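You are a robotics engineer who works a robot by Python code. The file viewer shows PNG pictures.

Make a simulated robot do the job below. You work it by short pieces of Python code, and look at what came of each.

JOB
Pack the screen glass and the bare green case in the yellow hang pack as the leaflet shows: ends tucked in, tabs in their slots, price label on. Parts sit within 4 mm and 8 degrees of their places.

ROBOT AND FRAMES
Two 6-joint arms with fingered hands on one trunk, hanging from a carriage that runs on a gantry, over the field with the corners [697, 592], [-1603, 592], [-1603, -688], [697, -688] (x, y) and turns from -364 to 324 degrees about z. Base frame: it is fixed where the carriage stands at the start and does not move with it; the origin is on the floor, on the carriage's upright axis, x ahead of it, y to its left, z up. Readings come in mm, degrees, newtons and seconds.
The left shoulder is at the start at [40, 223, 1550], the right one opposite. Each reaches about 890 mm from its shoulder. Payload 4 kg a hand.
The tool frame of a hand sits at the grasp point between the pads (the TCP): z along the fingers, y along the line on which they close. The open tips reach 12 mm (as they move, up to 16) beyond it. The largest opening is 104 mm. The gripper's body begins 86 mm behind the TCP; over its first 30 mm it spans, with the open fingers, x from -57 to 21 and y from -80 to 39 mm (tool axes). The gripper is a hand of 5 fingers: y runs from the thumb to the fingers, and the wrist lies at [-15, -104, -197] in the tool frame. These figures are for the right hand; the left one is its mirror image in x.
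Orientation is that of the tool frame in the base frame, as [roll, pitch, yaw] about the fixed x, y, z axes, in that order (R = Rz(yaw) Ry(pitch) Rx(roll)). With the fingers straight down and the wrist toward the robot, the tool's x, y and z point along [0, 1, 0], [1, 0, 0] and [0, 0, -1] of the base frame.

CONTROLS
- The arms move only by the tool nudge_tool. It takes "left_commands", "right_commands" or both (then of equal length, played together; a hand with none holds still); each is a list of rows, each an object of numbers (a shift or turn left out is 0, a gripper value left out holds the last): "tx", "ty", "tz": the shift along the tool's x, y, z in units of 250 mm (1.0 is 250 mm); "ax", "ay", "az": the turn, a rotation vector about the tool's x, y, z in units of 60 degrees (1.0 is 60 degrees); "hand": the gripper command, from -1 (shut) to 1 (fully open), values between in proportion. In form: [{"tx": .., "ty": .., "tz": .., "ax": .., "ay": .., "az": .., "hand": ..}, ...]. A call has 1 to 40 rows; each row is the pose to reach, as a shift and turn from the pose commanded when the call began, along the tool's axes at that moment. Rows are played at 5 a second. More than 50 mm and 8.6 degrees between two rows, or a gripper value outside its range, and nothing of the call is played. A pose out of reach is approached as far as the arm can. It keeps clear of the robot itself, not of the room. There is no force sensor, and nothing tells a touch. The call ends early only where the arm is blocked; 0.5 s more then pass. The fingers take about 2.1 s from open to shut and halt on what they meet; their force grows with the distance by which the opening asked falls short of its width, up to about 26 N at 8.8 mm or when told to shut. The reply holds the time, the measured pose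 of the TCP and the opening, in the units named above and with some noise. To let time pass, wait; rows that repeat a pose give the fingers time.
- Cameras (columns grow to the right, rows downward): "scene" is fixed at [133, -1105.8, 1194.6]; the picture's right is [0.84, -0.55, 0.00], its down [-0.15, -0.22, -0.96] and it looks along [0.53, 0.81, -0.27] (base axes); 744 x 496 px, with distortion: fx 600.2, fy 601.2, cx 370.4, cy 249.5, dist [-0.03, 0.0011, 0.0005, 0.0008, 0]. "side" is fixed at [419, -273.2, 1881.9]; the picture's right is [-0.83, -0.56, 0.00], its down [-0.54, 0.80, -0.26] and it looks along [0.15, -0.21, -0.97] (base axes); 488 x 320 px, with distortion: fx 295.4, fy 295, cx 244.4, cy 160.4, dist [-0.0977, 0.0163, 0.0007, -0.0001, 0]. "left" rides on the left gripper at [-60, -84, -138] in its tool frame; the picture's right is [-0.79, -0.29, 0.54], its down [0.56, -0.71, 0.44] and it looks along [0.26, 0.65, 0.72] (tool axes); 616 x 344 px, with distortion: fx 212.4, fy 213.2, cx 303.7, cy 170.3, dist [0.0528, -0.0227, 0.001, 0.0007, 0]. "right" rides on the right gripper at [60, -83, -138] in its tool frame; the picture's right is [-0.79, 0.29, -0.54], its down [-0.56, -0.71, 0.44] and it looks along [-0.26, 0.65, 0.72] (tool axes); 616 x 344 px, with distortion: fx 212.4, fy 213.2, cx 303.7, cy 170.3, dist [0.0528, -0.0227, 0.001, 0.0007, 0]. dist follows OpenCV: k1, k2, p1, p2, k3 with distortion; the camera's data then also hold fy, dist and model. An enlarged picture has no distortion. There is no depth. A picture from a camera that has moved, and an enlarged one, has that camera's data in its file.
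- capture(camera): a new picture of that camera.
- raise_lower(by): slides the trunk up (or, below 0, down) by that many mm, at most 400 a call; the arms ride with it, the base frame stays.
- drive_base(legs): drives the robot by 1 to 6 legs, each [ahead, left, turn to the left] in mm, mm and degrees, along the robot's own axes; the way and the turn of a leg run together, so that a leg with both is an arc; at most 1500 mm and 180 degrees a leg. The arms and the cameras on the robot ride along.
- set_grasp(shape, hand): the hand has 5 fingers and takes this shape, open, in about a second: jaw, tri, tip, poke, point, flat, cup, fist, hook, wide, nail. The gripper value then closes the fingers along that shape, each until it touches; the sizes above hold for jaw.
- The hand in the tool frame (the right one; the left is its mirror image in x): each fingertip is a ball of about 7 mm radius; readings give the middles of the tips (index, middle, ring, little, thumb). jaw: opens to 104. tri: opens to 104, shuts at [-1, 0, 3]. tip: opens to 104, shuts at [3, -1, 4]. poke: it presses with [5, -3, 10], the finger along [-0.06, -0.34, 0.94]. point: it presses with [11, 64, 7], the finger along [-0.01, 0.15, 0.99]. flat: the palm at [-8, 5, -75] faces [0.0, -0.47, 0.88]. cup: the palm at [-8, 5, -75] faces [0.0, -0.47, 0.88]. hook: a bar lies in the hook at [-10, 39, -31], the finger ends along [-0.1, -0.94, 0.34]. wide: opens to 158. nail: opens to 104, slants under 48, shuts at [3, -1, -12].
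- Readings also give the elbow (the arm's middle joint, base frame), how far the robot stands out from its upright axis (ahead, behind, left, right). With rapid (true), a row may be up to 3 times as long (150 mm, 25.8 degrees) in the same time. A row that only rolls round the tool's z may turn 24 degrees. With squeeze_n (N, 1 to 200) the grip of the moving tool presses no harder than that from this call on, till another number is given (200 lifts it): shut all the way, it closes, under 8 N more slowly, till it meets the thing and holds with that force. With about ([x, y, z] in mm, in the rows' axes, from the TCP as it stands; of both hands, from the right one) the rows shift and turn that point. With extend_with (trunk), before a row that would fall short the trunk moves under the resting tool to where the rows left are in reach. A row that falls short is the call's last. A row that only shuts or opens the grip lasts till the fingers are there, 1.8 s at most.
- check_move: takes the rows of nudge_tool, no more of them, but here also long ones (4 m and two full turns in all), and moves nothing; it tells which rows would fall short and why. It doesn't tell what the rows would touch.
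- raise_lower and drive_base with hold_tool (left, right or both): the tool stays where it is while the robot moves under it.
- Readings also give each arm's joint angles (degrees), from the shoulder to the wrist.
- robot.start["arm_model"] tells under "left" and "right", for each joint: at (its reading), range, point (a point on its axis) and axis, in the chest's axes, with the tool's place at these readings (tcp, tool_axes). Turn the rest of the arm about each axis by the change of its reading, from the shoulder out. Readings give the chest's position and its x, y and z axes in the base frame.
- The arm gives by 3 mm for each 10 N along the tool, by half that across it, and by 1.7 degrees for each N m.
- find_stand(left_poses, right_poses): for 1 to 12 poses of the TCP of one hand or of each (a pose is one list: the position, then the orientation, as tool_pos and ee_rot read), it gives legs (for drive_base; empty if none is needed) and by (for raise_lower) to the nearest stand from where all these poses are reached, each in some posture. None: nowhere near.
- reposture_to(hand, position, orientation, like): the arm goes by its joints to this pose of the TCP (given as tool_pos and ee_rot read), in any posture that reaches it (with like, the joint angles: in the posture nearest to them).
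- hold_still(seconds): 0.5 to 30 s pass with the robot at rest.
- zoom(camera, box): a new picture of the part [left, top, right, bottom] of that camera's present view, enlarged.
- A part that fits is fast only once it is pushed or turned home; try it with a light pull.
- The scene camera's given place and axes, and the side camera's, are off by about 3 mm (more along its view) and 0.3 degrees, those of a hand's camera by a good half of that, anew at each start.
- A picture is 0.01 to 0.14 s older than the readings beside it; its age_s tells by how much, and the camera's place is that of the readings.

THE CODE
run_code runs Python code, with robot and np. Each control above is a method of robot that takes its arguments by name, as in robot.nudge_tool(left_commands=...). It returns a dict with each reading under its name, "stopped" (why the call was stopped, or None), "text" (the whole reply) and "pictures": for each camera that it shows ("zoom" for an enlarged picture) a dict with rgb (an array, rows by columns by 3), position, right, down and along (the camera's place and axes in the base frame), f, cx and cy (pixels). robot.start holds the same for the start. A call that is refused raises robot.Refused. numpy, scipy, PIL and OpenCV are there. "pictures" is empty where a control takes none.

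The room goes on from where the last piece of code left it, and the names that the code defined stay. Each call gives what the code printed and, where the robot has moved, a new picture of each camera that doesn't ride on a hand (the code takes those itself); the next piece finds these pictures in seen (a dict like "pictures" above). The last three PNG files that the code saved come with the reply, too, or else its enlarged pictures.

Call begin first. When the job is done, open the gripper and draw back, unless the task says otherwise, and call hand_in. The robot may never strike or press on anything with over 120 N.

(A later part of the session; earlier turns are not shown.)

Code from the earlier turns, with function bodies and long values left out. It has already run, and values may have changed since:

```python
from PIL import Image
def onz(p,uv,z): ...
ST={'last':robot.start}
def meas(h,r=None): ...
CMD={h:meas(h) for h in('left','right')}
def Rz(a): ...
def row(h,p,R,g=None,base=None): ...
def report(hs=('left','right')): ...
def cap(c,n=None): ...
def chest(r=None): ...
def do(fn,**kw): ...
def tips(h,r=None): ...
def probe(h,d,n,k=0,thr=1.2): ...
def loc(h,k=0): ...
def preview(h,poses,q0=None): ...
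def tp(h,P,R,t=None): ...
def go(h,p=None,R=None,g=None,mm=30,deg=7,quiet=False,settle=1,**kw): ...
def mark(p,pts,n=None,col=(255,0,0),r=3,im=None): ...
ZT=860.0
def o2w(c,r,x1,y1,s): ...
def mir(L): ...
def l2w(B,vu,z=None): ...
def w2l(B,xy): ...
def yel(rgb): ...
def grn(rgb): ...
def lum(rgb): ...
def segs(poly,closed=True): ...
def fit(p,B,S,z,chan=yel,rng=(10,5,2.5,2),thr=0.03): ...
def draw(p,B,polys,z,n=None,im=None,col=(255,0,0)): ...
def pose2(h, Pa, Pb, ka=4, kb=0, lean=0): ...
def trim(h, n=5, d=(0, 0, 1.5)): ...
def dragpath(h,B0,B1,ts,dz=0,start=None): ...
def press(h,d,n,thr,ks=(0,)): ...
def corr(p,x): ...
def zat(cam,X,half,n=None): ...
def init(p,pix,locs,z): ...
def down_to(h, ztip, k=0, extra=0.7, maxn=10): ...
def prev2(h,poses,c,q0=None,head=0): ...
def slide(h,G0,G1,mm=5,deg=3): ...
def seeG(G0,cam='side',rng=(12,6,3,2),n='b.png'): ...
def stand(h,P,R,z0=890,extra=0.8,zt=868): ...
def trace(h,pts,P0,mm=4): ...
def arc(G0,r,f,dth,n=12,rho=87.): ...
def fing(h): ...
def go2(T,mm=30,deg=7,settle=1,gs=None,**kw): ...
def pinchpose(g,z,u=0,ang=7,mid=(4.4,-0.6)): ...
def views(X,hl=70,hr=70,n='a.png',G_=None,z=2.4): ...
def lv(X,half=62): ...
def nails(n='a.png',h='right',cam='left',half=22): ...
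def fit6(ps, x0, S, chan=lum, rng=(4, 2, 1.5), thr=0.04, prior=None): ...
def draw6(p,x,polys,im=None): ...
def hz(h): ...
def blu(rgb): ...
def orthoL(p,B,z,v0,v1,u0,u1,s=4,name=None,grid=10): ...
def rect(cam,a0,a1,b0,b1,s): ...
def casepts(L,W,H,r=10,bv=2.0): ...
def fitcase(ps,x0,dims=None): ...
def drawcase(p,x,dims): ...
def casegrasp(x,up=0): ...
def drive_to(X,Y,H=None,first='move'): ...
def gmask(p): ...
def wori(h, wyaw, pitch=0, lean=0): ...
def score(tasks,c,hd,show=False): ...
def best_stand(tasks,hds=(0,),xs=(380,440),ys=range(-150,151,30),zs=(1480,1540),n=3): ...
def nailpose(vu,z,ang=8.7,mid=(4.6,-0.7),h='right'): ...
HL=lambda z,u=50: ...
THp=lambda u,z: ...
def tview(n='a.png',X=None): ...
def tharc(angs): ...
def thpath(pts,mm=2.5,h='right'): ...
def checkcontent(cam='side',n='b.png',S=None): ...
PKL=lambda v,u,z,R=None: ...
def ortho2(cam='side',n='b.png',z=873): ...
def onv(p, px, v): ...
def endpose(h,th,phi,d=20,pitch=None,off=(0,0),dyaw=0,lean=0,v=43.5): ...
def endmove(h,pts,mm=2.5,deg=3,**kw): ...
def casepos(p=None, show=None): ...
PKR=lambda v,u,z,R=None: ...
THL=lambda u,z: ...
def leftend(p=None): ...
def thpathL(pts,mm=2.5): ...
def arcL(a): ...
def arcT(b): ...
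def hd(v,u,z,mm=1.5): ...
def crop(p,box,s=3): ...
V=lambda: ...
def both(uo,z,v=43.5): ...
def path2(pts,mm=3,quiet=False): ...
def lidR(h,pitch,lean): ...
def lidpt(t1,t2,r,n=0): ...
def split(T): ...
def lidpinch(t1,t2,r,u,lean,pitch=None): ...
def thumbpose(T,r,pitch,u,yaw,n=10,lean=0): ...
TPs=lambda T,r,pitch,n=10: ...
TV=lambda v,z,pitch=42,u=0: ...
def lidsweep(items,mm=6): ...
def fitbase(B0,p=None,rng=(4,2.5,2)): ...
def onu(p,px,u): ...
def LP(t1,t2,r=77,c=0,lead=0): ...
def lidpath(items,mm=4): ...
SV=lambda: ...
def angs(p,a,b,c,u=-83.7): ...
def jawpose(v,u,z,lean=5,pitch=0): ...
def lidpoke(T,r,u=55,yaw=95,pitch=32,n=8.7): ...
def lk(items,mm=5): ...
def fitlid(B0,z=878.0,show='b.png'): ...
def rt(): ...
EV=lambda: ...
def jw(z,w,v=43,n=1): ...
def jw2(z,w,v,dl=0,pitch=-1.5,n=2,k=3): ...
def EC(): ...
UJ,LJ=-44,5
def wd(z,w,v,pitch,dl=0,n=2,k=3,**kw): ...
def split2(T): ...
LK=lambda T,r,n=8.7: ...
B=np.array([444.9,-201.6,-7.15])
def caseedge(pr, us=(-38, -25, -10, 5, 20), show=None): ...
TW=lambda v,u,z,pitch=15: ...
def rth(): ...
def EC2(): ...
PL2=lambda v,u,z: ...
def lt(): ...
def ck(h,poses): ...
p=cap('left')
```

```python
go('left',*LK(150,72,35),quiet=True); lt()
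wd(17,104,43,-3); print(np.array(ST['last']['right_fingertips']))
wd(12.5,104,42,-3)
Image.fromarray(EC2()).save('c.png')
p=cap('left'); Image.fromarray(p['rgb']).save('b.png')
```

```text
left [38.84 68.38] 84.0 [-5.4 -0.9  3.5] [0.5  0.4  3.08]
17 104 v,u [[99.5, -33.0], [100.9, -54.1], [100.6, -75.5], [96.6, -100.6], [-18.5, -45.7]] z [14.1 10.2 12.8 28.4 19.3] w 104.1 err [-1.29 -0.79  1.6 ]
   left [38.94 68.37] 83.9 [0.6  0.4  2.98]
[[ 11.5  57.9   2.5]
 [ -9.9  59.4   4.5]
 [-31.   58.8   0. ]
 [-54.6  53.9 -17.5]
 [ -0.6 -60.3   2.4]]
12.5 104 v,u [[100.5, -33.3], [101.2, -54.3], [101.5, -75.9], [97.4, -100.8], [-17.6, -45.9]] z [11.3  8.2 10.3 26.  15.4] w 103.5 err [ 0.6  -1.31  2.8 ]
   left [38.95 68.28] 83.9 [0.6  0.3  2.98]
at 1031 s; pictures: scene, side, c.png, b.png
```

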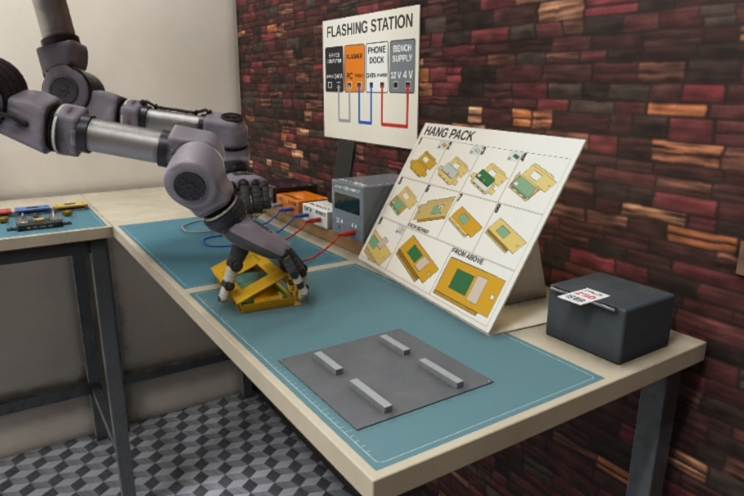

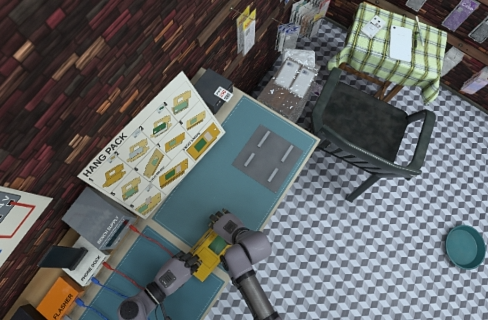

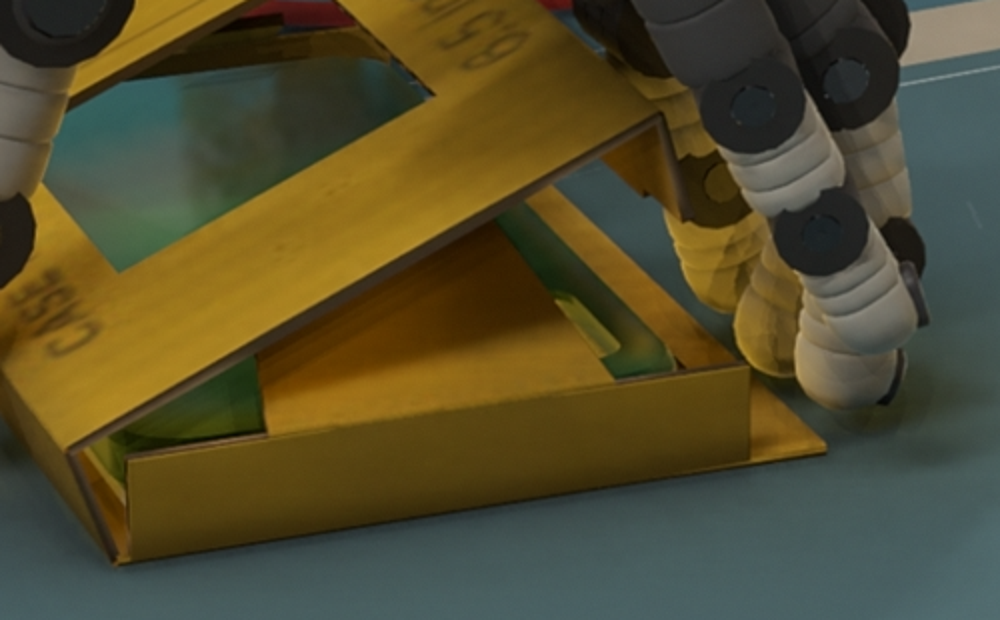

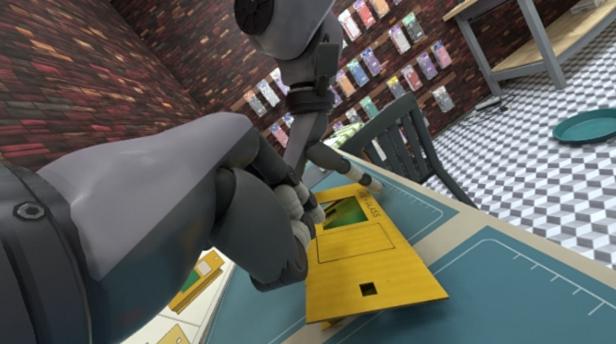

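```python
lk([(155,72,20),(158,72),(164,72)]); 
lk([(170,72),(174,72)],mm=3); lt(); rt()
Image.fromarray(EC2()).save('c.png')
p=cap('left'); Image.fromarray(p['rgb']).save('b.png')
```

```text
left pos [ 520.4 -141.   907.7] rpy [148.6  -0.1 -12.2] err [0.03 1.01 0.81] [-0.41 -0.01 -0.2 ] w 0.3 q [ 13.  -7.   0.  61.  66. -65. -98.]
[61.89 67.67] 46.18208662250947 [-5.3  1.2  2.5]
left pos [ 526.4 -141.   897.5] rpy [149.   -0.2 -12.2] err [0.98 1.64 2.32] [-0.04 -0.2  -0.2 ] w 0.3 q [  15.   -6.    0.   56.   67.  -64. -100.]
[68.48 68.75] 34.44931394929654 [-4.7  0.1  3.6]
left [68.48 68.75] 34.4 [-4.7  0.1  3.6] [0.98 1.64 2.32]
v,u [[99.2, -33.1], [100.4, -54.3], [100.2, -75.6], [96.1, -100.6], [-18.9, -45.7]] z [10.8  6.5  9.8 25.5 14.9] w 104.4 err [-0.7  -0.91  2.3 ]
at 1036 s; pictures: scene, side, c.png, b.png
```

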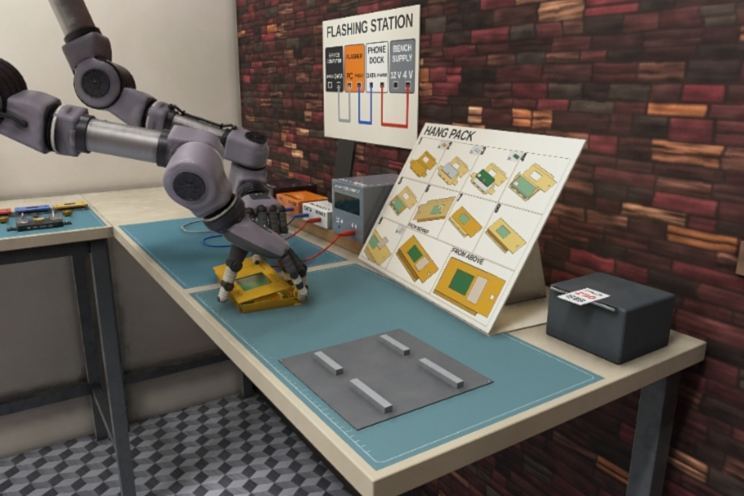

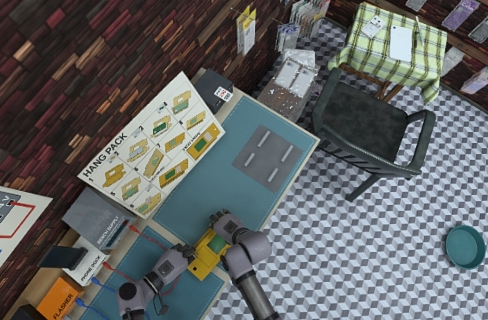

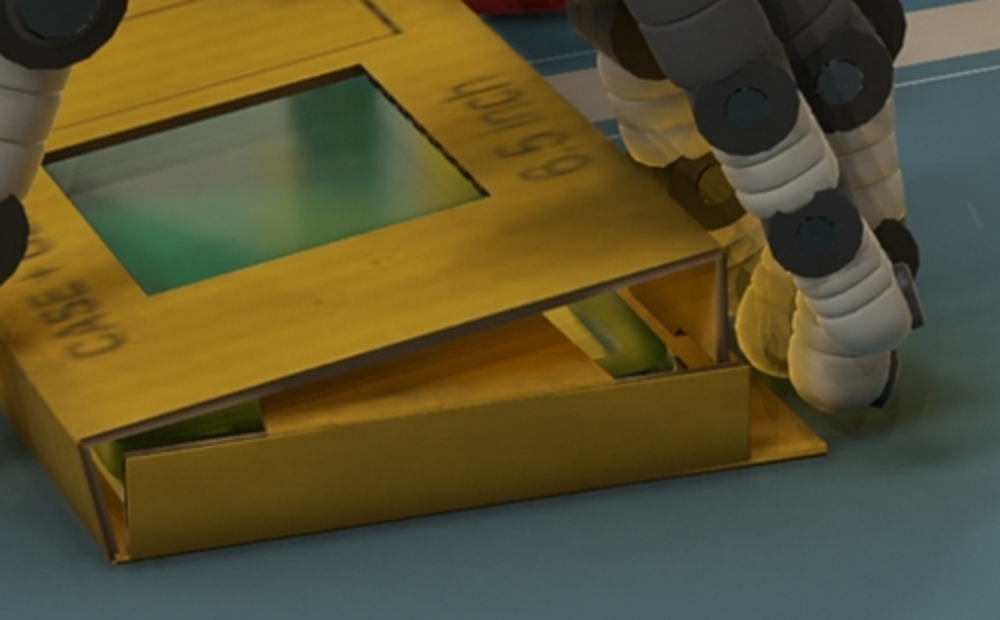

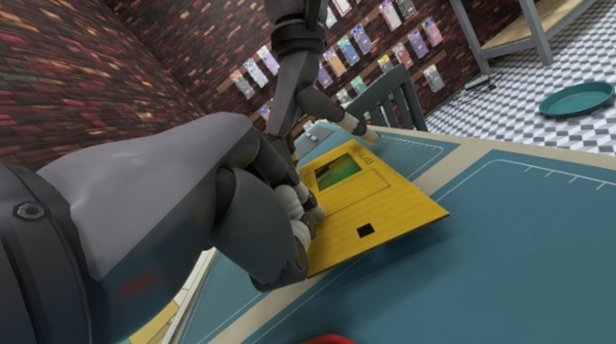

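```python
wd(10.5,98,45,-3.5,dl=2)
Image.fromarray(EC2()).save('a.png')
wd(10.5,93.5,47,-3.5)
Image.fromarray(EC2()).save('c.png')
```

```text
10.5 98 v,u [[101.5, -32.8], [101.8, -54.3], [102.8, -75.1], [98.0, -98.9], [-10.5, -45.2]] z [ 9.2  9.4 10.2 24.3 15.5] w 95.4 err [ 1.83 -0.74  4.4 ]
   left [69.93 66.91] 35.2 [ 2.18 -0.36  1.12]
10.5 93.5 v,u [[99.8, -34.3], [100.6, -54.3], [95.9, -75.9], [95.6, -98.8], [-6.3, -45.1]] z [ 8.8  9.3 10.8 23.  15.2] w 91.0 err [ 0.94 -1.29  4.5 ]
   left [69.85 70.42] 35.3 [2.88 1.34 1.12]
at 1039 s; pictures: scene, side, a.png, c.png
```

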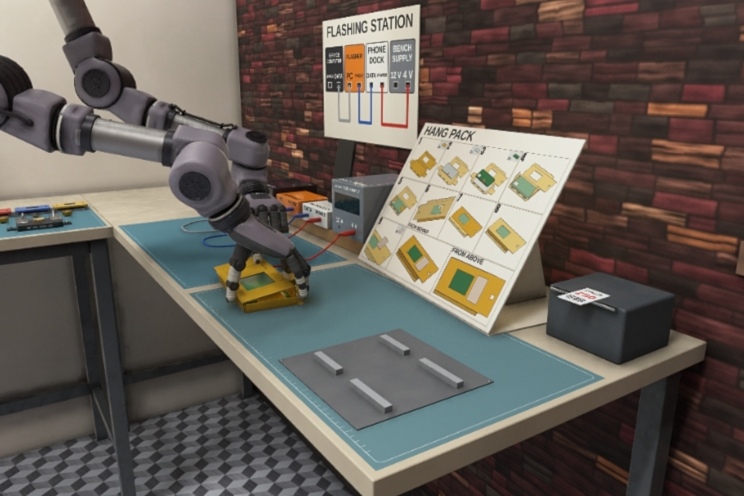

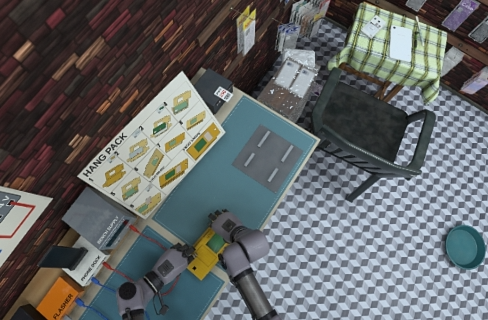

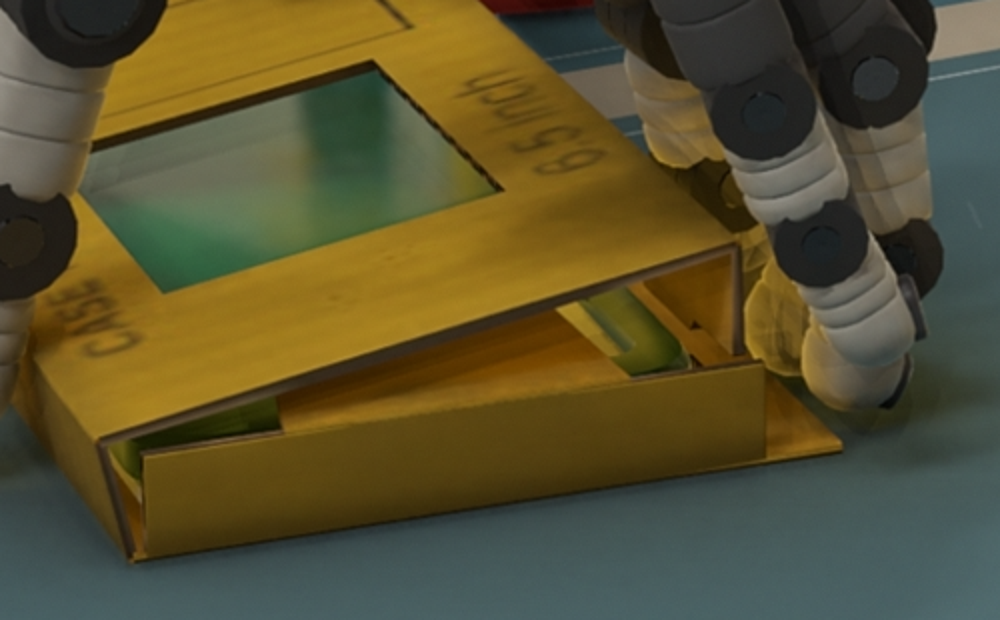

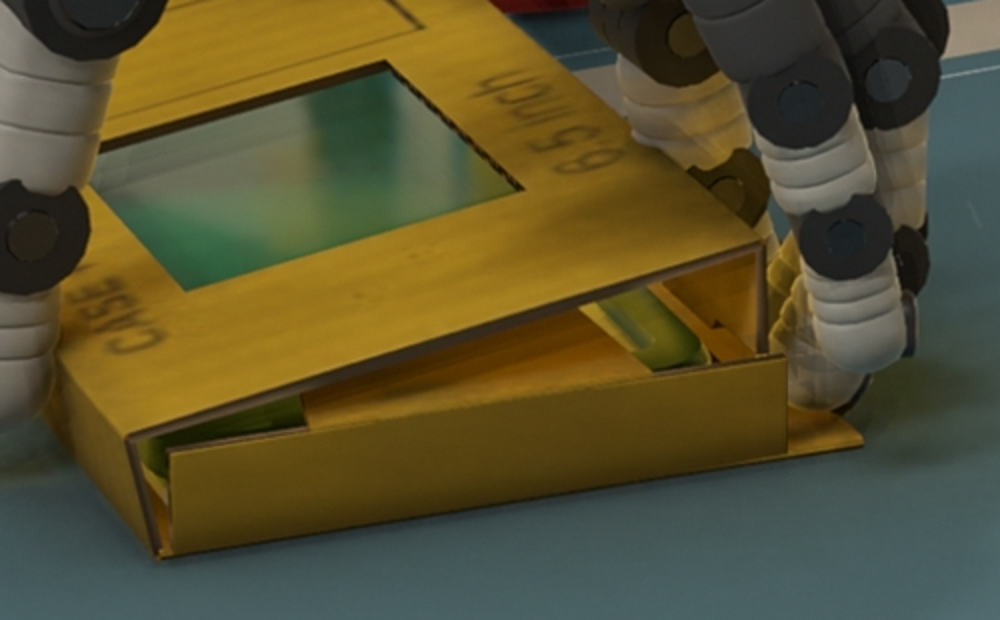

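```python
print(np.array(ST['last']['right_fingertips']))
wd(15,93.5,47,-3.5)
wd(15,104,51,-3.5)
print(np.array(ST['last']['right_fingertips']))
p=EV(); Image.fromarray(EC2()).save('c.png')
def ecpt(p,x,y,z=1.5): 
    return onz(p,(120+x/2,100+y/2),ZT+z)
for xy in [(115,562),(828,453),(158,557),(865,445)]: print(w2l(B,ecpt(p,*xy,z=0.7)))
report()
```

```text
[[ 10.1  52.    4.9]
 [ -9.8  52.6   2.7]
 [-31.2  47.7  -0.3]
 [-53.   46.7 -14.3]
 [  0.3 -54.4   2.1]]
15 93.5 v,u [[99.1, -34.5], [101.0, -54.2], [95.2, -76.1], [95.0, -99.0], [-6.9, -45.5]] z [ 8.8  8.  10.6 22.7 15.6] w 94.3 err [ 0.34 -1.29  0.7 ]
   left [69.38 70.15] 35.3 [2.38 1.14 1.12]
15 104 v,u [[103.0, -34.1], [108.3, -54.4], [103.1, -76.1], [99.1, -98.7], [-9.3, -45.6]] z [ 8.4  7.5 10.9 24.1 17.5] w 103.6 err [-1.73 -0.69  1.1 ]
   left [69.57 68.32] 35.9 [2.28 0.94 0.92]
[[ 10.2  54.    5.5]
 [-10.1  59.3   4.4]
 [-31.5  53.8  -0.5]
 [-52.9  49.  -15.3]
 [ -0.6 -58.7   1.9]]
[ -0.45 -82.64]
[ 94.72 -84.23]
[  4.94 -83.27]
[100.18 -83.48]
left pos [ 527.7 -141.7  898.1] rpy [149.1  -0.3 -12.2] err [2.28 0.94 0.92] [ 0.03 -0.31 -0.2 ] w 0.3 q [  16.   -6.    0.   56.   67.  -64. -100.]
right pos [ 488.3 -252.3  876.1] rpy [-176.7   -4.8   82.8] err [-1.73 -0.69  1.1 ] [-0.22 -0.19  0.24] w 103.6 q [  9. -11.   0.  69.   8. -49. -26.]
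at 1042 s; pictures: scene, side, c.png
```

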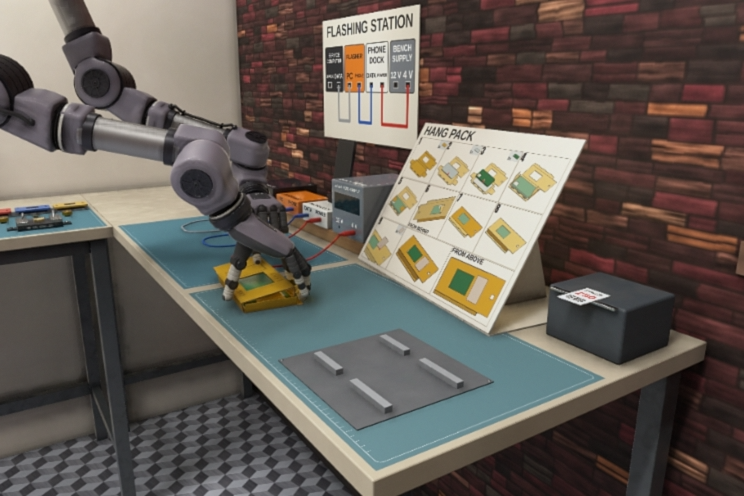

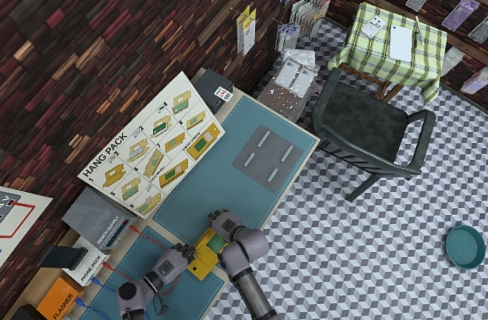

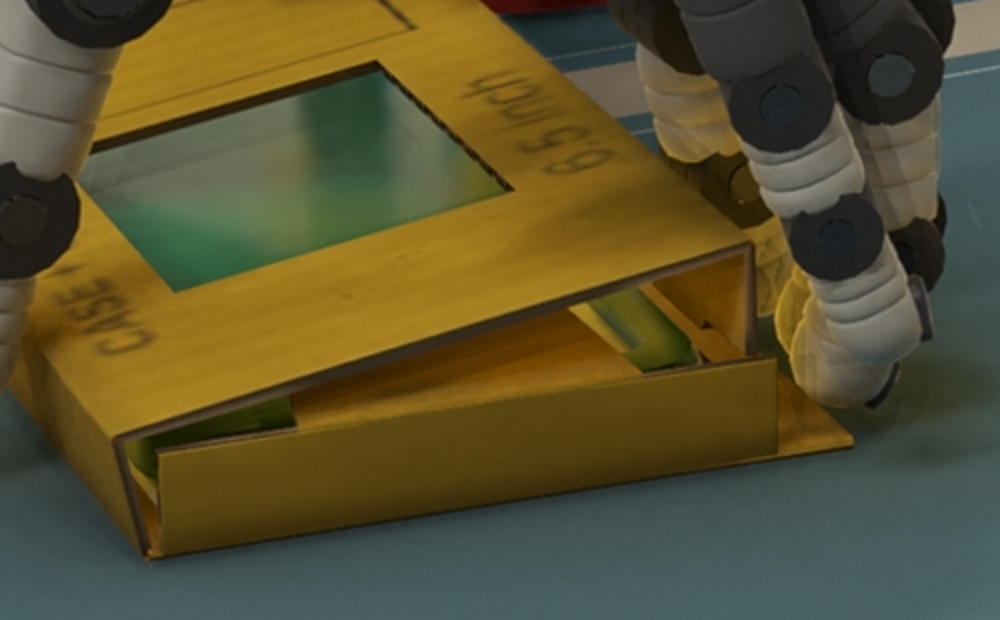

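```python
for z in (18,15,13,11,9,7):
    go('right',*jawpose(51,UJ,z,LJ,-3.5),quiet=True,mm=2,settle=2)
    t=tips('right'); print(z,'tcp z %.1f'%(meas('right')[0][2]-ZT),'tips v',w2l(B,t)[:,0].round(1),'z',(t[:,2]-ZT).round(1),'loc z',np.array(ST['last']['right_fingertips'])[:,2],'loc y',np.array(ST['last']['right_fingertips'])[:,1])
Image.fromarray(EC2()).save('c.png'); report()
```

```text
STOPPED None
right pos [ 487.2 -251.5  875.2] rpy [-176.6   -4.9   82.8] err [-2.83  0.11 -2.8 ] [-0.1  -0.1   0.25] w 104.7 q [  9. -11.   0.  68.   8. -48. -26.]
Traceback (most recent call last):
  File "code224", line 2, in <module>
    go('right',*jawpose(51,UJ,z,LJ,-3.5),quiet=True,mm=2,settle=2)
    ~~^^^^^^^^^^^^^^^^^^^^^^^^^^^^^^^^^^^^^^^^^^^^^^^^^^^^^^^^^^^^
  File "code17", line 5, in go
    return play({h:[(a,c,g) for a,c in s]},quiet=quiet,**kw)
  File "code8", line 15, in play
    raise RuntimeError('stopped')
RuntimeError: stopped
at 1042 s; pictures: scene, side
```

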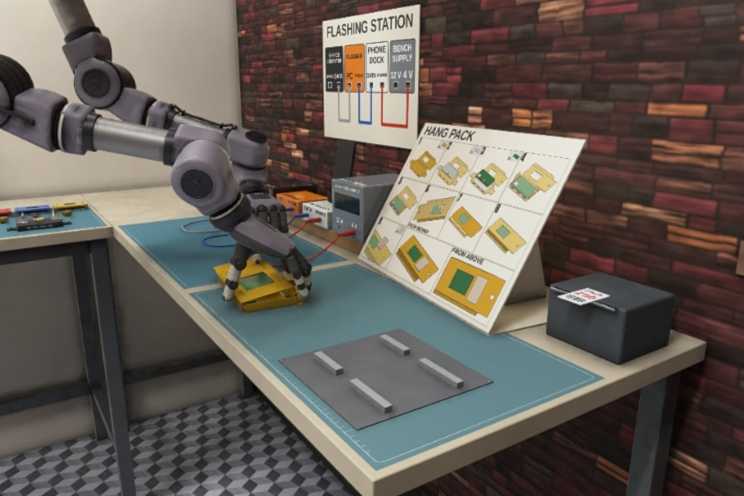

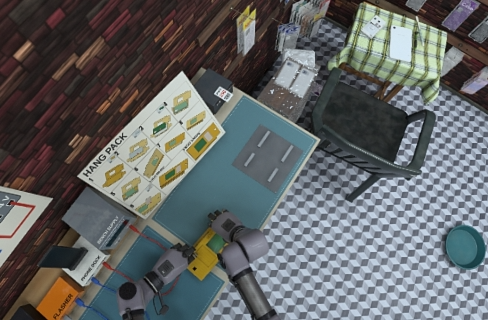

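```python
do('raise_lower',by=70)
rt(); lt()
p=zat('side',l2w(B,(45,0),863),170)
a=orthoL(p,B,861,-20,125,-125,125,s=4,name='a.png')
Image.fromarray(EC2()).save('c.png')
c0=chest()[0]-[0,0,70]
for LY,LP in [(102,31),(110,31),(102,38),(95,31),(110,25)]:
    tasks=[('right',*jawpose(50,-44,11,3,-3.5)),('right',*jawpose(46,-44,50,3,3)),('left',*lidpoke(180,76,68,LY,LP)),('left',*lidpoke(160,72,68,LY,LP+3))]
    res=[]
    for hd in (-40,-30,-20):
        for dx in (-60,-30,0,30):
            for dy in (-30,0,30,60,90):
                for z in (1470,1517,1560):
                    c=np.r_[c0[:2]+(Rz(-30)@[dx,dy,0])[:2],z]; res.append((score(tasks,c,hd),c,hd))
    res.sort(key=lambda r:-r[0]); print(LY,LP)
    for r in res[:2]: score(tasks,r[1],r[2],True)
```

```text
base [123.2, 100.0, -29.8] chest [122.6, 100.7, 1587.2]
v,u [[105.1, -34.2], [107.2, -55.4], [106.1, -76.0], [103.0, -101.5], [-12.7, -47.2]] z [80.  75.5 78.  94.2 87.5] w 104.4 err [0. 0. 0.]
left [67.84 68.03] 105.1 [-4.9 -0.1  3.3] [0. 0. 0.]
102 31
[ 194.  164. 1560.] -40 2.6 [('right', [15, -8, 53, 17, -42, -42]), ('right', [8, -8, 70, 22, -47, -44]), ('left', [16, -7, 43, 78, -50, -112]), ('left', [9, -8, 56, 75, -53, -107])]
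[ 142.  194. 1517.] -40 1.8 [('right', [24, -9, 48, 15, -45, -38]), ('right', [16, -9, 66, 19, -50, -40]), ('left', [21, -7, 45, 73, -52, -103]), ('left', [15, -8, 58, 71, -55, -98])]
110 31
[ 138.  127. 1517.] -30 2.3 [('right', [9, -9, 69, 9, -48, -27]), ('right', [3, -8, 82, 13, -50, -29]), ('left', [31, -8, 28, 71, -64, -115]), ('left', [20, -9, 49, 68, -69, -105])]
[ 168.  179. 1517.] -40 1.6 [('right', [17, -9, 58, 14, -49, -38]), ('right', [11, -9, 73, 18, -53, -40]), ('left', [20, -7, 47, 70, -60, -104]), ('left', [14, -7, 59, 69, -62, -100])]
102 38
[ 138.  127. 1517.] -30 2.5 [('right', [9, -9, 69, 9, -48, -27]), ('right', [3, -8, 82, 13, -50, -29]), ('left', [26, -6, 31, 83, -62, -119]), ('left', [17, -7, 50, 80, -65, -110])]
[  86.  157. 1470.] -30 2.4 [('right', [18, -8, 65, 8, -53, -24]), ('right', [12, -8, 79, 11, -56, -26]), ('left', [35, -6, 27, 82, -62, -114]), ('left', [24, -7, 49, 78, -65, -103])]
95 31
[ 168.  179. 1560.] -40 2.7 [('right', [23, -8, 41, 19, -38, -42]), ('right', [14, -8, 62, 22, -45, -44]), ('left', [19, -7, 39, 83, -44, -114]), ('left', [11, -8, 54, 78, -46, -107])]
[ 116.  209. 1517.] -40 2.1 [('right', [34, -9, 31, 17, -38, -40]), ('right', [23, -9, 56, 19, -47, -40]), ('left', [24, -7, 41, 76, -45, -104]), ('left', [17, -8, 55, 73, -48, -97])]
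110 25
[ 142.  194. 1517.] -40 1.8 [('right', [24, -9, 48, 15, -45, -38]), ('right', [16, -9, 66, 19, -50, -40]), ('left', [27, -8, 40, 63, -57, -101]), ('left', [19, -9, 54, 61, -61, -95])]
[ 194.  164. 1560.] -40 1.4 [('right', [15, -8, 53, 17, -42, -42]), ('right', [8, -8, 70, 22, -47, -44]), ('left', [20, -9, 41, 65, -54, -107]), ('left', [13, -10, 55, 63, -58, -101])]
at 1044 s; pictures: scene, side, a.png, c.png
```

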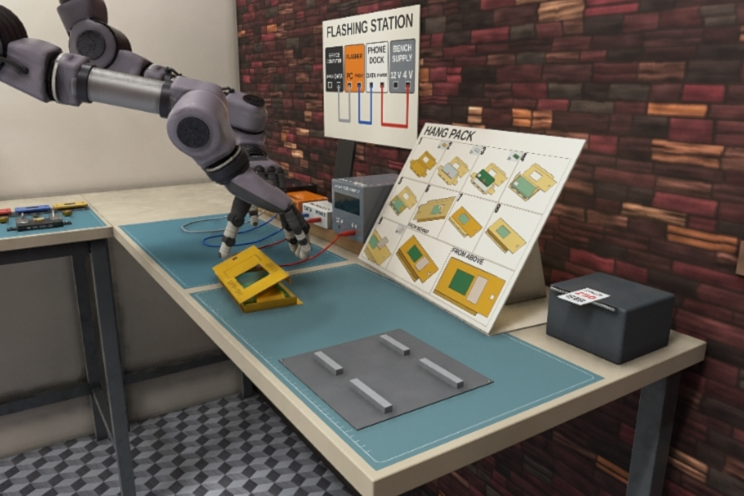

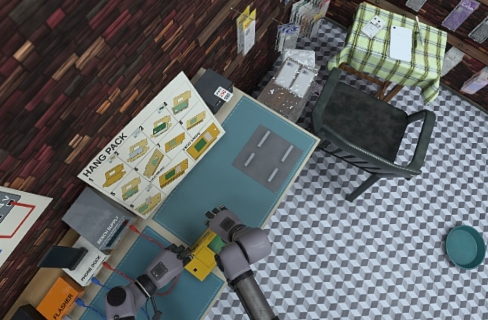

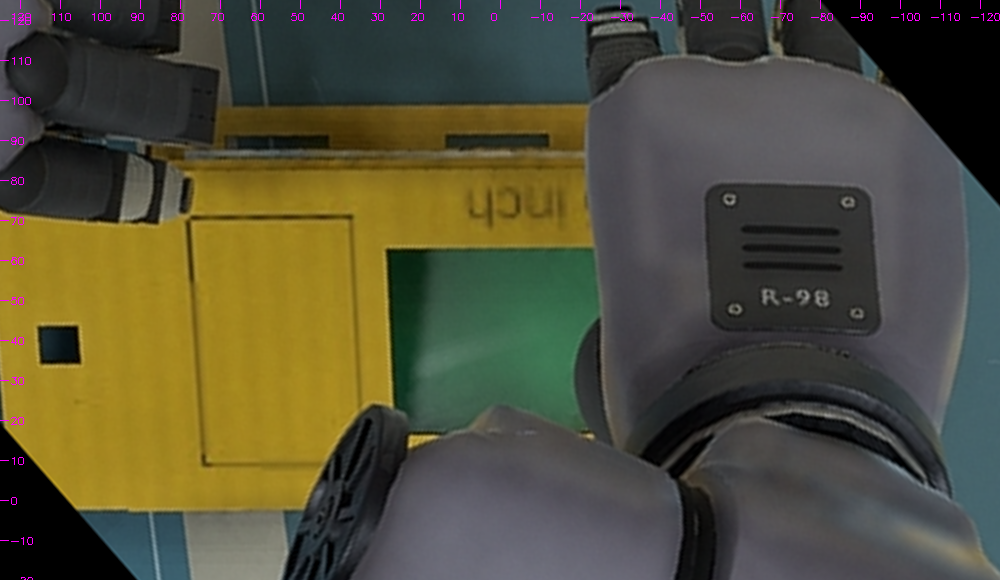

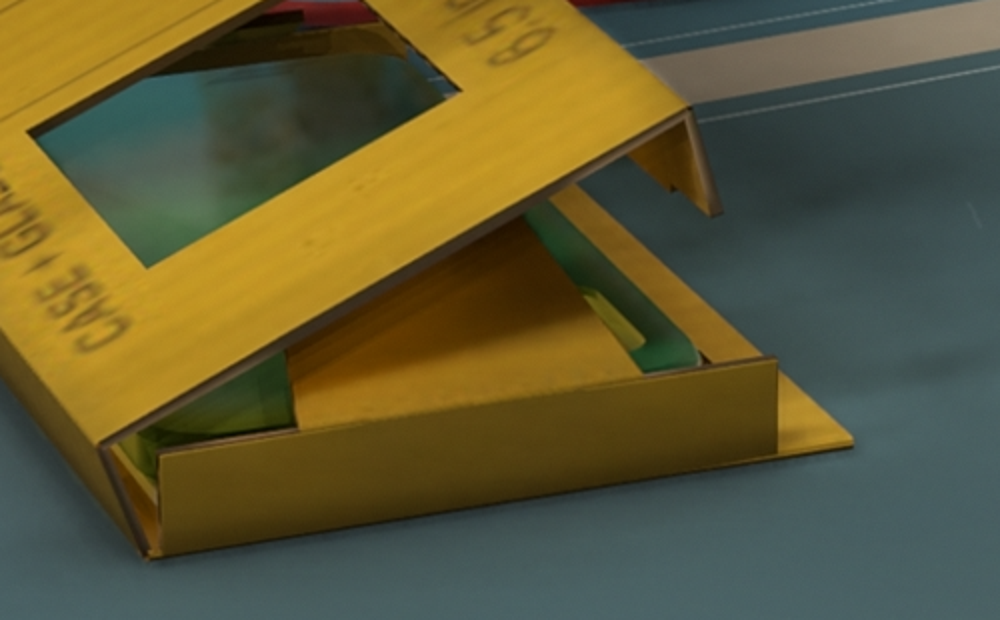

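```python
B=np.array([448.4,-202.0,-6.9])
LK=lambda T,r,n=8.7: lidpoke(T,r,u=68,yaw=102,pitch=38,n=n)
tasks=[('right',*jawpose(50,-44,9,3,-3.5)),('right',*jawpose(44,-44,50,3,3)),('left',*LK(180,76)),('left',*LK(160,72))]
for c in [(138,127,1517),(152,121,1517),(165,115,1517),(160,125,1517),(165,115,1540),(175,115,1540)]:
    score(tasks,np.array(c,float),-30,True)
```

```text
[ 138.  127. 1517.] -30 2.3 [('right', [10, -8, 67, 9, -47, -27]), ('right', [4, -8, 82, 13, -50, -30]), ('left', [29, -6, 27, 85, -62, -122]), ('left', [16, -8, 54, 75, -64, -106])]
[ 152.  121. 1517.] -30 2.4 [('right', [7, -9, 71, 9, -48, -28]), ('right', [1, -8, 85, 13, -50, -30]), ('left', [21, -7, 40, 80, -62, -115]), ('left', [12, -8, 58, 73, -64, -104])]
[ 165.  115. 1517.] -30 2.1 [('right', [5, -9, 74, 9, -49, -28]), ('right', [-1, -8, 87, 13, -51, -30]), ('left', [16, -7, 47, 78, -63, -112]), ('left', [9, -9, 62, 72, -65, -103])]
[ 160.  125. 1517.] -30 1.7 [('right', [6, -8, 72, 10, -49, -28]), ('right', [0, -7, 86, 14, -51, -30]), ('left', [19, -7, 42, 79, -62, -114]), ('left', [11, -9, 59, 73, -64, -104])]
[ 165.  115. 1540.] -30 -21.6 [('right', [6, -8, 68, 11, -44, -29]), ('right', [0, -8, 82, 15, -47, -31]), ('left', [28, -6, 22, 88, -61, -128]), ('left', [13, -8, 52, 77, -63, -110])]
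[ 175.  115. 1540.] -30 2.4 [('right', [5, -8, 70, 11, -45, -29]), ('right', [-2, -7, 84, 15, -47, -32]), ('left', [23, -6, 31, 85, -61, -124]), ('left', [11, -9, 54, 76, -63, -110])]
at 1044 s; pictures: none, as the robot has not moved
```

```python
drive_to(152,121)
go2({'right':jawpose(40,-60,150,8,18),'left':(l2w(B,(70,100),ZT+150),LK(160,72)[1])},quiet=True)
do('raise_lower',by=1517-chest()[0][2])
go2({'right':jawpose(44,-44,75,3,6),'left':LK(150,72,35)},quiet=True)
trim('right',6); trim('left',6)
rt(); lt(); report()
print(ck('right',[jawpose(44,UJ,30,3,-3),jawpose(44,UJ,12,3,-3.5),jawpose(50,UJ,4,3,-3.5)]))
print(ck('left',[LK(160,72),LK(170,72),LK(182,76),LK(184,82)]))
```

```text
base [152.6, 122.4, -30.3] chest [150.3, 121.0, 1586.4]
base [152.8, 122.4, -30.3] chest [151.2, 119.4, 1518.3]
trim right [-2.08 -0.73 -0.68] sd [0.52 0.47 0.61] [ 0.08 -0.3  -0.13]
trim left [-0.44  0.04 -0.61] sd [0.88 0.6  0.78] [-0.06  0.22 -0.1 ]
v,u [[99.4, -34.0], [102.0, -55.3], [100.3, -75.9], [94.1, -100.8], [-18.0, -45.3]] z [78.7 75.2 78.1 94.3 65.9] w 104.4 err [-0.42  0.1  -0.62]
left [39.81 67.18] 82.2 [-4.9 -0.1  3.3] [ 1.38 -0.27  1.15]
left pos [ 501.2 -139.2  944.8] rpy [141.9   0.2 -12.1] err [ 1.38 -0.27  1.15] [-0.  0. -0.] w 0.3 q [  5. -11.   0.  74.  68. -67. -96.]
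right pos [ 484.3 -251.6  933.7] rpy [173.7  -3.1  83.3] err [-0.42  0.1  -0.62] [-0. -0.  0.] w 104.4 q [ -1.  -8.   0.  91.  15. -52. -31.]
every row is in reach
every row is in reach
at 1056 s; pictures: scene, side
```

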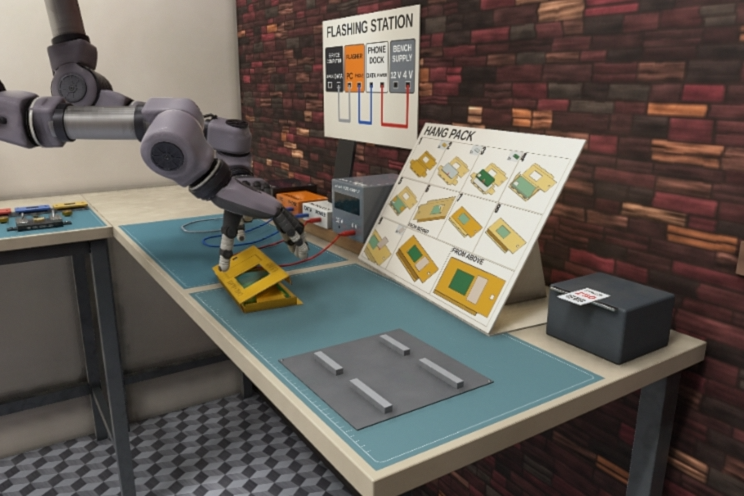

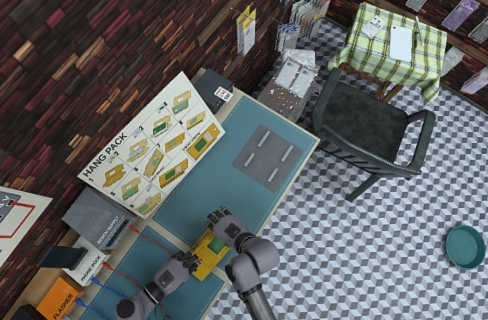

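```python
LJ=3
go('left',*LK(158,74,22),quiet=True); lt()
go('right',*jawpose(46,UJ,35,LJ,-3),g=110/79-1,quiet=True,mm=12); rt()
def pr():
    t=tips('right'); L=np.array(ST['last']['right_fingertips'])
    print('cmd z %.1f tcp z %.1f'%(CMD['right'][0][2]-ZT,meas('right')[0][2]-ZT),'v',w2l(B,t)[:,0].round(1),'z',(t[:,2]-ZT).round(1),'Lz',L[:,2],'Ly',L[:,1],'w',ST['last']['right_grip_width'],'q2',ST['last']['right_joint angles'][1])
for z in (20,16,14,12,10,8):
    go('right',*jawpose(46,UJ,z,LJ,-3),quiet=True,mm=5,settle=2); pr()
Image.fromarray(EC2()).save('c.png')
```

```text
left [55.34 67.85] 62.8 [-4.9 -0.1  3.3] [ 0.12  0.55 -1.03]
v,u [[102.7, -32.1], [108.1, -54.2], [107.4, -74.7], [103.5, -100.1], [-16.8, -43.7]] z [29.  28.9 30.5 49.  37.1] w 108.3 err [ 0.02  0.01 -0.6 ]
cmd z 20.0 tcp z 20.7 v [102.6 108.  107.4 103.5 -16.9] z [15.3 15.3 16.9 35.5 23.3] Lz [  3.1   1.7  -0.9 -20.5   0.6] Ly [ 56.9  62.3  61.6  56.8 -62.9] w 108.3 q2 -8.9
cmd z 16.0 tcp z 16.4 v [103.2 108.6 108.  104.1 -16.4] z [11.  11.  12.6 31.2 19. ] Lz [  3.1   1.7  -0.9 -20.5   0.6] Ly [ 56.9  62.3  61.6  56.8 -62.9] w 108.3 q2 -8.8
cmd z 14.0 tcp z 14.2 v [102.2 107.6 107.  103.1 -17.3] z [ 8.8  8.8 10.4 29.  16.8] Lz [  3.1   1.7  -0.9 -20.5   0.6] Ly [ 56.9  62.3  61.6  56.8 -62.9] w 108.3 q2 -8.8
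cmd z 12.0 tcp z 12.5 v [103.1 108.5 107.9 104.  -16.4] z [ 7.2  7.2  8.8 27.4 15. ] Lz [  3.1   1.7  -0.9 -20.5   0.6] Ly [ 56.9  62.3  61.6  56.8 -62.9] w 108.2 q2 -8.8
cmd z 10.0 tcp z 14.0 v [105.  107.5 108.3 104.1 -16. ] z [ 9.7  7.6 11.1 29.7 15.7] Lz [  2.7   3.7  -0.9 -20.5   0.6] Ly [ 58.2  60.8  61.6  56.8 -62.9] w 107.8 q2 -8.8
cmd z 8.0 tcp z 13.9 v [105.8 109.  109.3 105.1 -15.1] z [ 9.8  8.6 11.3 29.9 15.4] Lz [  2.7   2.8  -0.9 -20.5   0.6] Ly [ 58.2  61.4  61.6  56.8 -62.9] w 107.8 q2 -8.7
at 1063 s; pictures: scene, side, c.png
```

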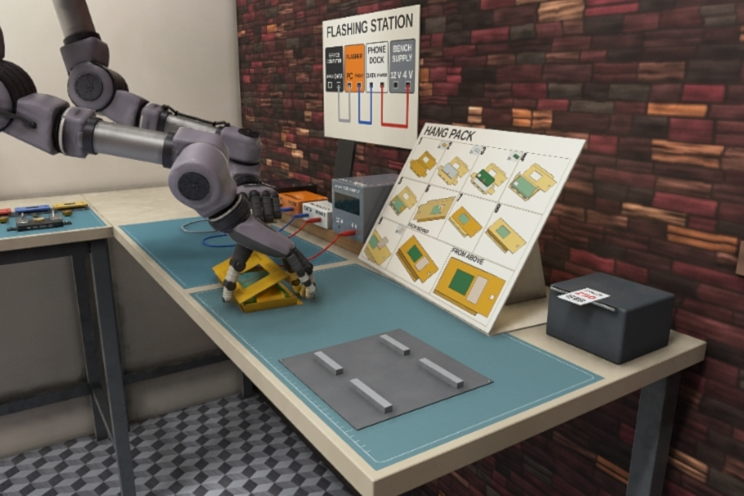

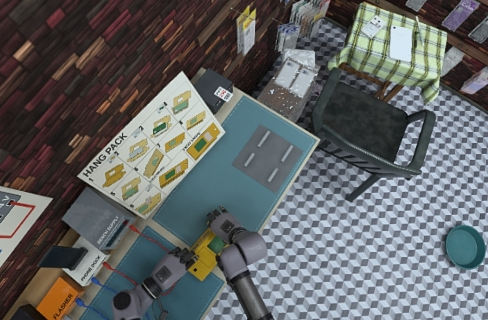

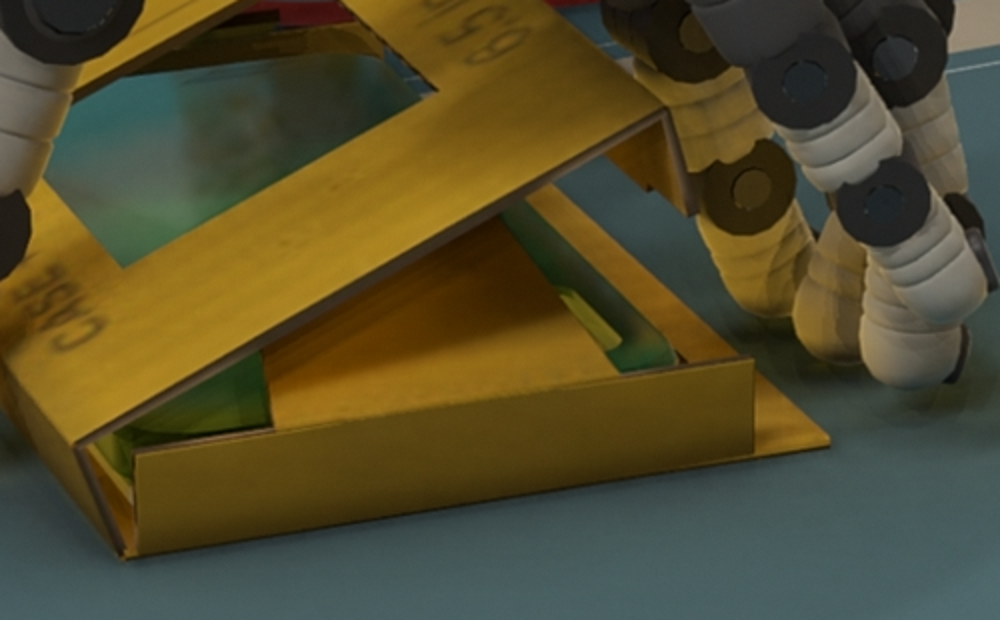

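```python
go('right',*jawpose(46,UJ,22,LJ,-3),quiet=True,mm=5)
UJ=-62
go('right',*jawpose(46,UJ,22,LJ,-3),quiet=True,mm=6); pr()
lk([(158,72),(164,72),(169,72)],mm=4); lt()
go('right',*jawpose(43,UJ,20,LJ,-3),g=98/79-1,quiet=True,mm=1,settle=3); pr(); rt()
Image.fromarray(EC2()).save('c.png')
```

```text
cmd z 22.0 tcp z 22.1 v [104.8 108.8 108.2 104.4 -16. ] z [16.7 16.4 17.9 36.4 25.1] Lz [  2.7   1.6  -0.9 -20.5   0.6] Ly [ 58.2  62.2  61.6  56.8 -62.9] w 108.3 q2 -7.0
left pos [ 527.2 -140.   900.9] rpy [141.9   0.2 -12.1] err [ 0.74  2.14 -0.1 ] [-0.06  0.22 -0.1 ] w 0.3 q [  15.   -7.    0.   52.   76.  -64. -108.]
[65.71 69.51] 38.25853122898309 [-4.9 -0.1  3.3]
left [65.71 69.51] 38.3 [-4.9 -0.1  3.3] [ 0.74  2.14 -0.1 ]
cmd z 20.0 tcp z 19.4 v [ 98.3  98.8  99.7  95.9 -13.6] z [12.8 10.8 14.6 30.1 20.7] Lz [  4.    4.9  -0.1 -16.6   2. ] Ly [ 55.   55.6  56.4  51.7 -57.2] w 95.0 q2 -6.8
v,u [[98.3, -49.4], [98.8, -70.3], [99.7, -91.4], [95.9, -116.2], [-13.6, -60.3]] z [12.8 10.8 14.6 30.1 20.7] w 95.0 err [ 0.76  1.42 -0.6 ]
at 1069 s; pictures: scene, side, c.png
```

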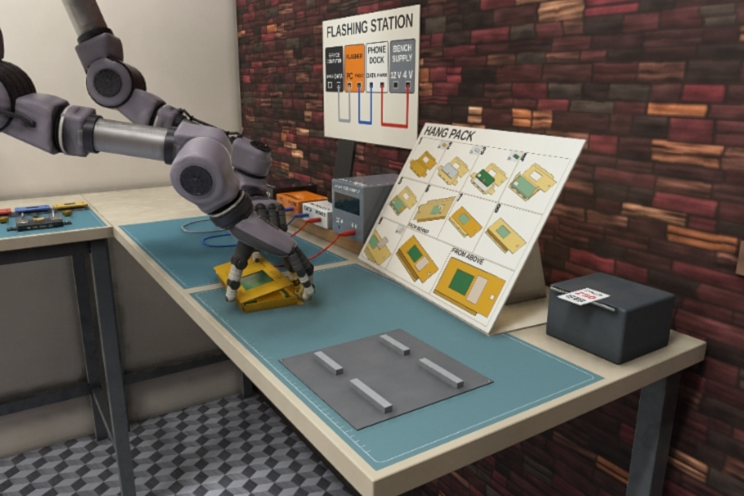

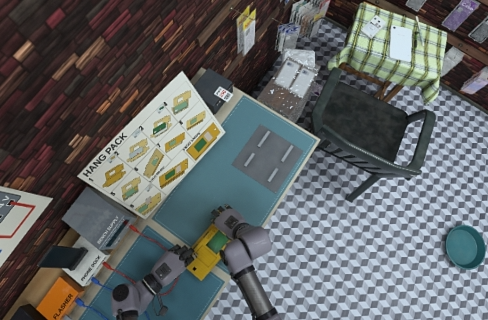

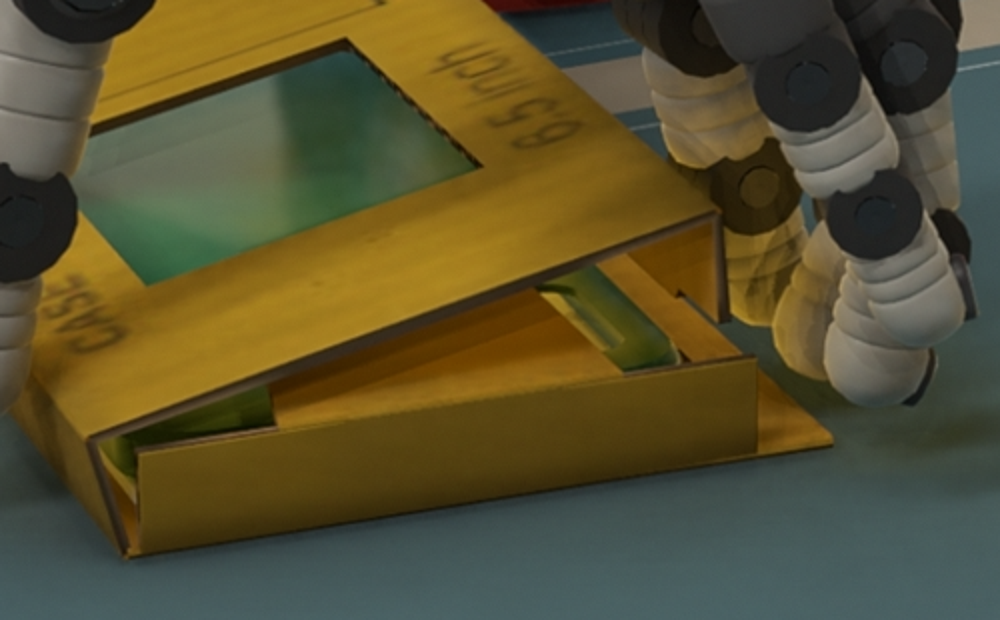

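```python
LJ=0
for z in (19,16,13,11):
    go('right',*jawpose(42.8,UJ,z,LJ,-2),quiet=True,mm=2,settle=2); pr()
lk([(171,72)],mm=2)
Image.fromarray(EC2()).save('c.png')
```

```text
cmd z 19.0 tcp z 19.7 v [ 99.6 100.1 101.1  97.1 -12.5] z [13.5 12.6 17.5 34.1 20. ] Lz [  4.    4.9  -0.1 -16.6   2. ] Ly [ 55.   55.6  56.4  51.7 -57.2] w 95.0 q2 -7.7
cmd z 16.0 tcp z 16.5 v [ 98.1  98.6  99.6  95.6 -13.9] z [10.2  9.3 14.2 30.8 16.9] Lz [  4.    4.9  -0.1 -16.6   2. ] Ly [ 55.   55.6  56.4  51.7 -57.2] w 95.0 q2 -7.7
cmd z 13.0 tcp z 13.5 v [ 98.1  98.7  99.7  95.6 -13.9] z [ 7.6  6.7 11.6 28.3 13.5] Lz [  4.    4.9  -0.1 -16.6   2. ] Ly [ 55.   55.6  56.4  51.7 -57.2] w 94.8 q2 -7.6
cmd z 11.0 tcp z 12.5 v [ 99.2  99.7 100.7  96.5 -12.9] z [ 6.8  5.9 10.8 27.5 12.3] Lz [  4.    4.9  -0.1 -16.6   2. ] Ly [ 55.   55.6  56.4  51.7 -57.2] w 94.4 q2 -7.6
left pos [ 527.  -142.7  899.5] rpy [141.9   0.2 -12.1] err [-0.43 -0.44  0.86] [-0.06  0.22 -0.1 ] w 0.3 q [  16.   -7.    0.   50.   77.  -63. -109.]
[64.08 64.  ] 37.78753709190005 [-6.4  2.8  4.4]
at 1074 s; pictures: scene, side, c.png
```

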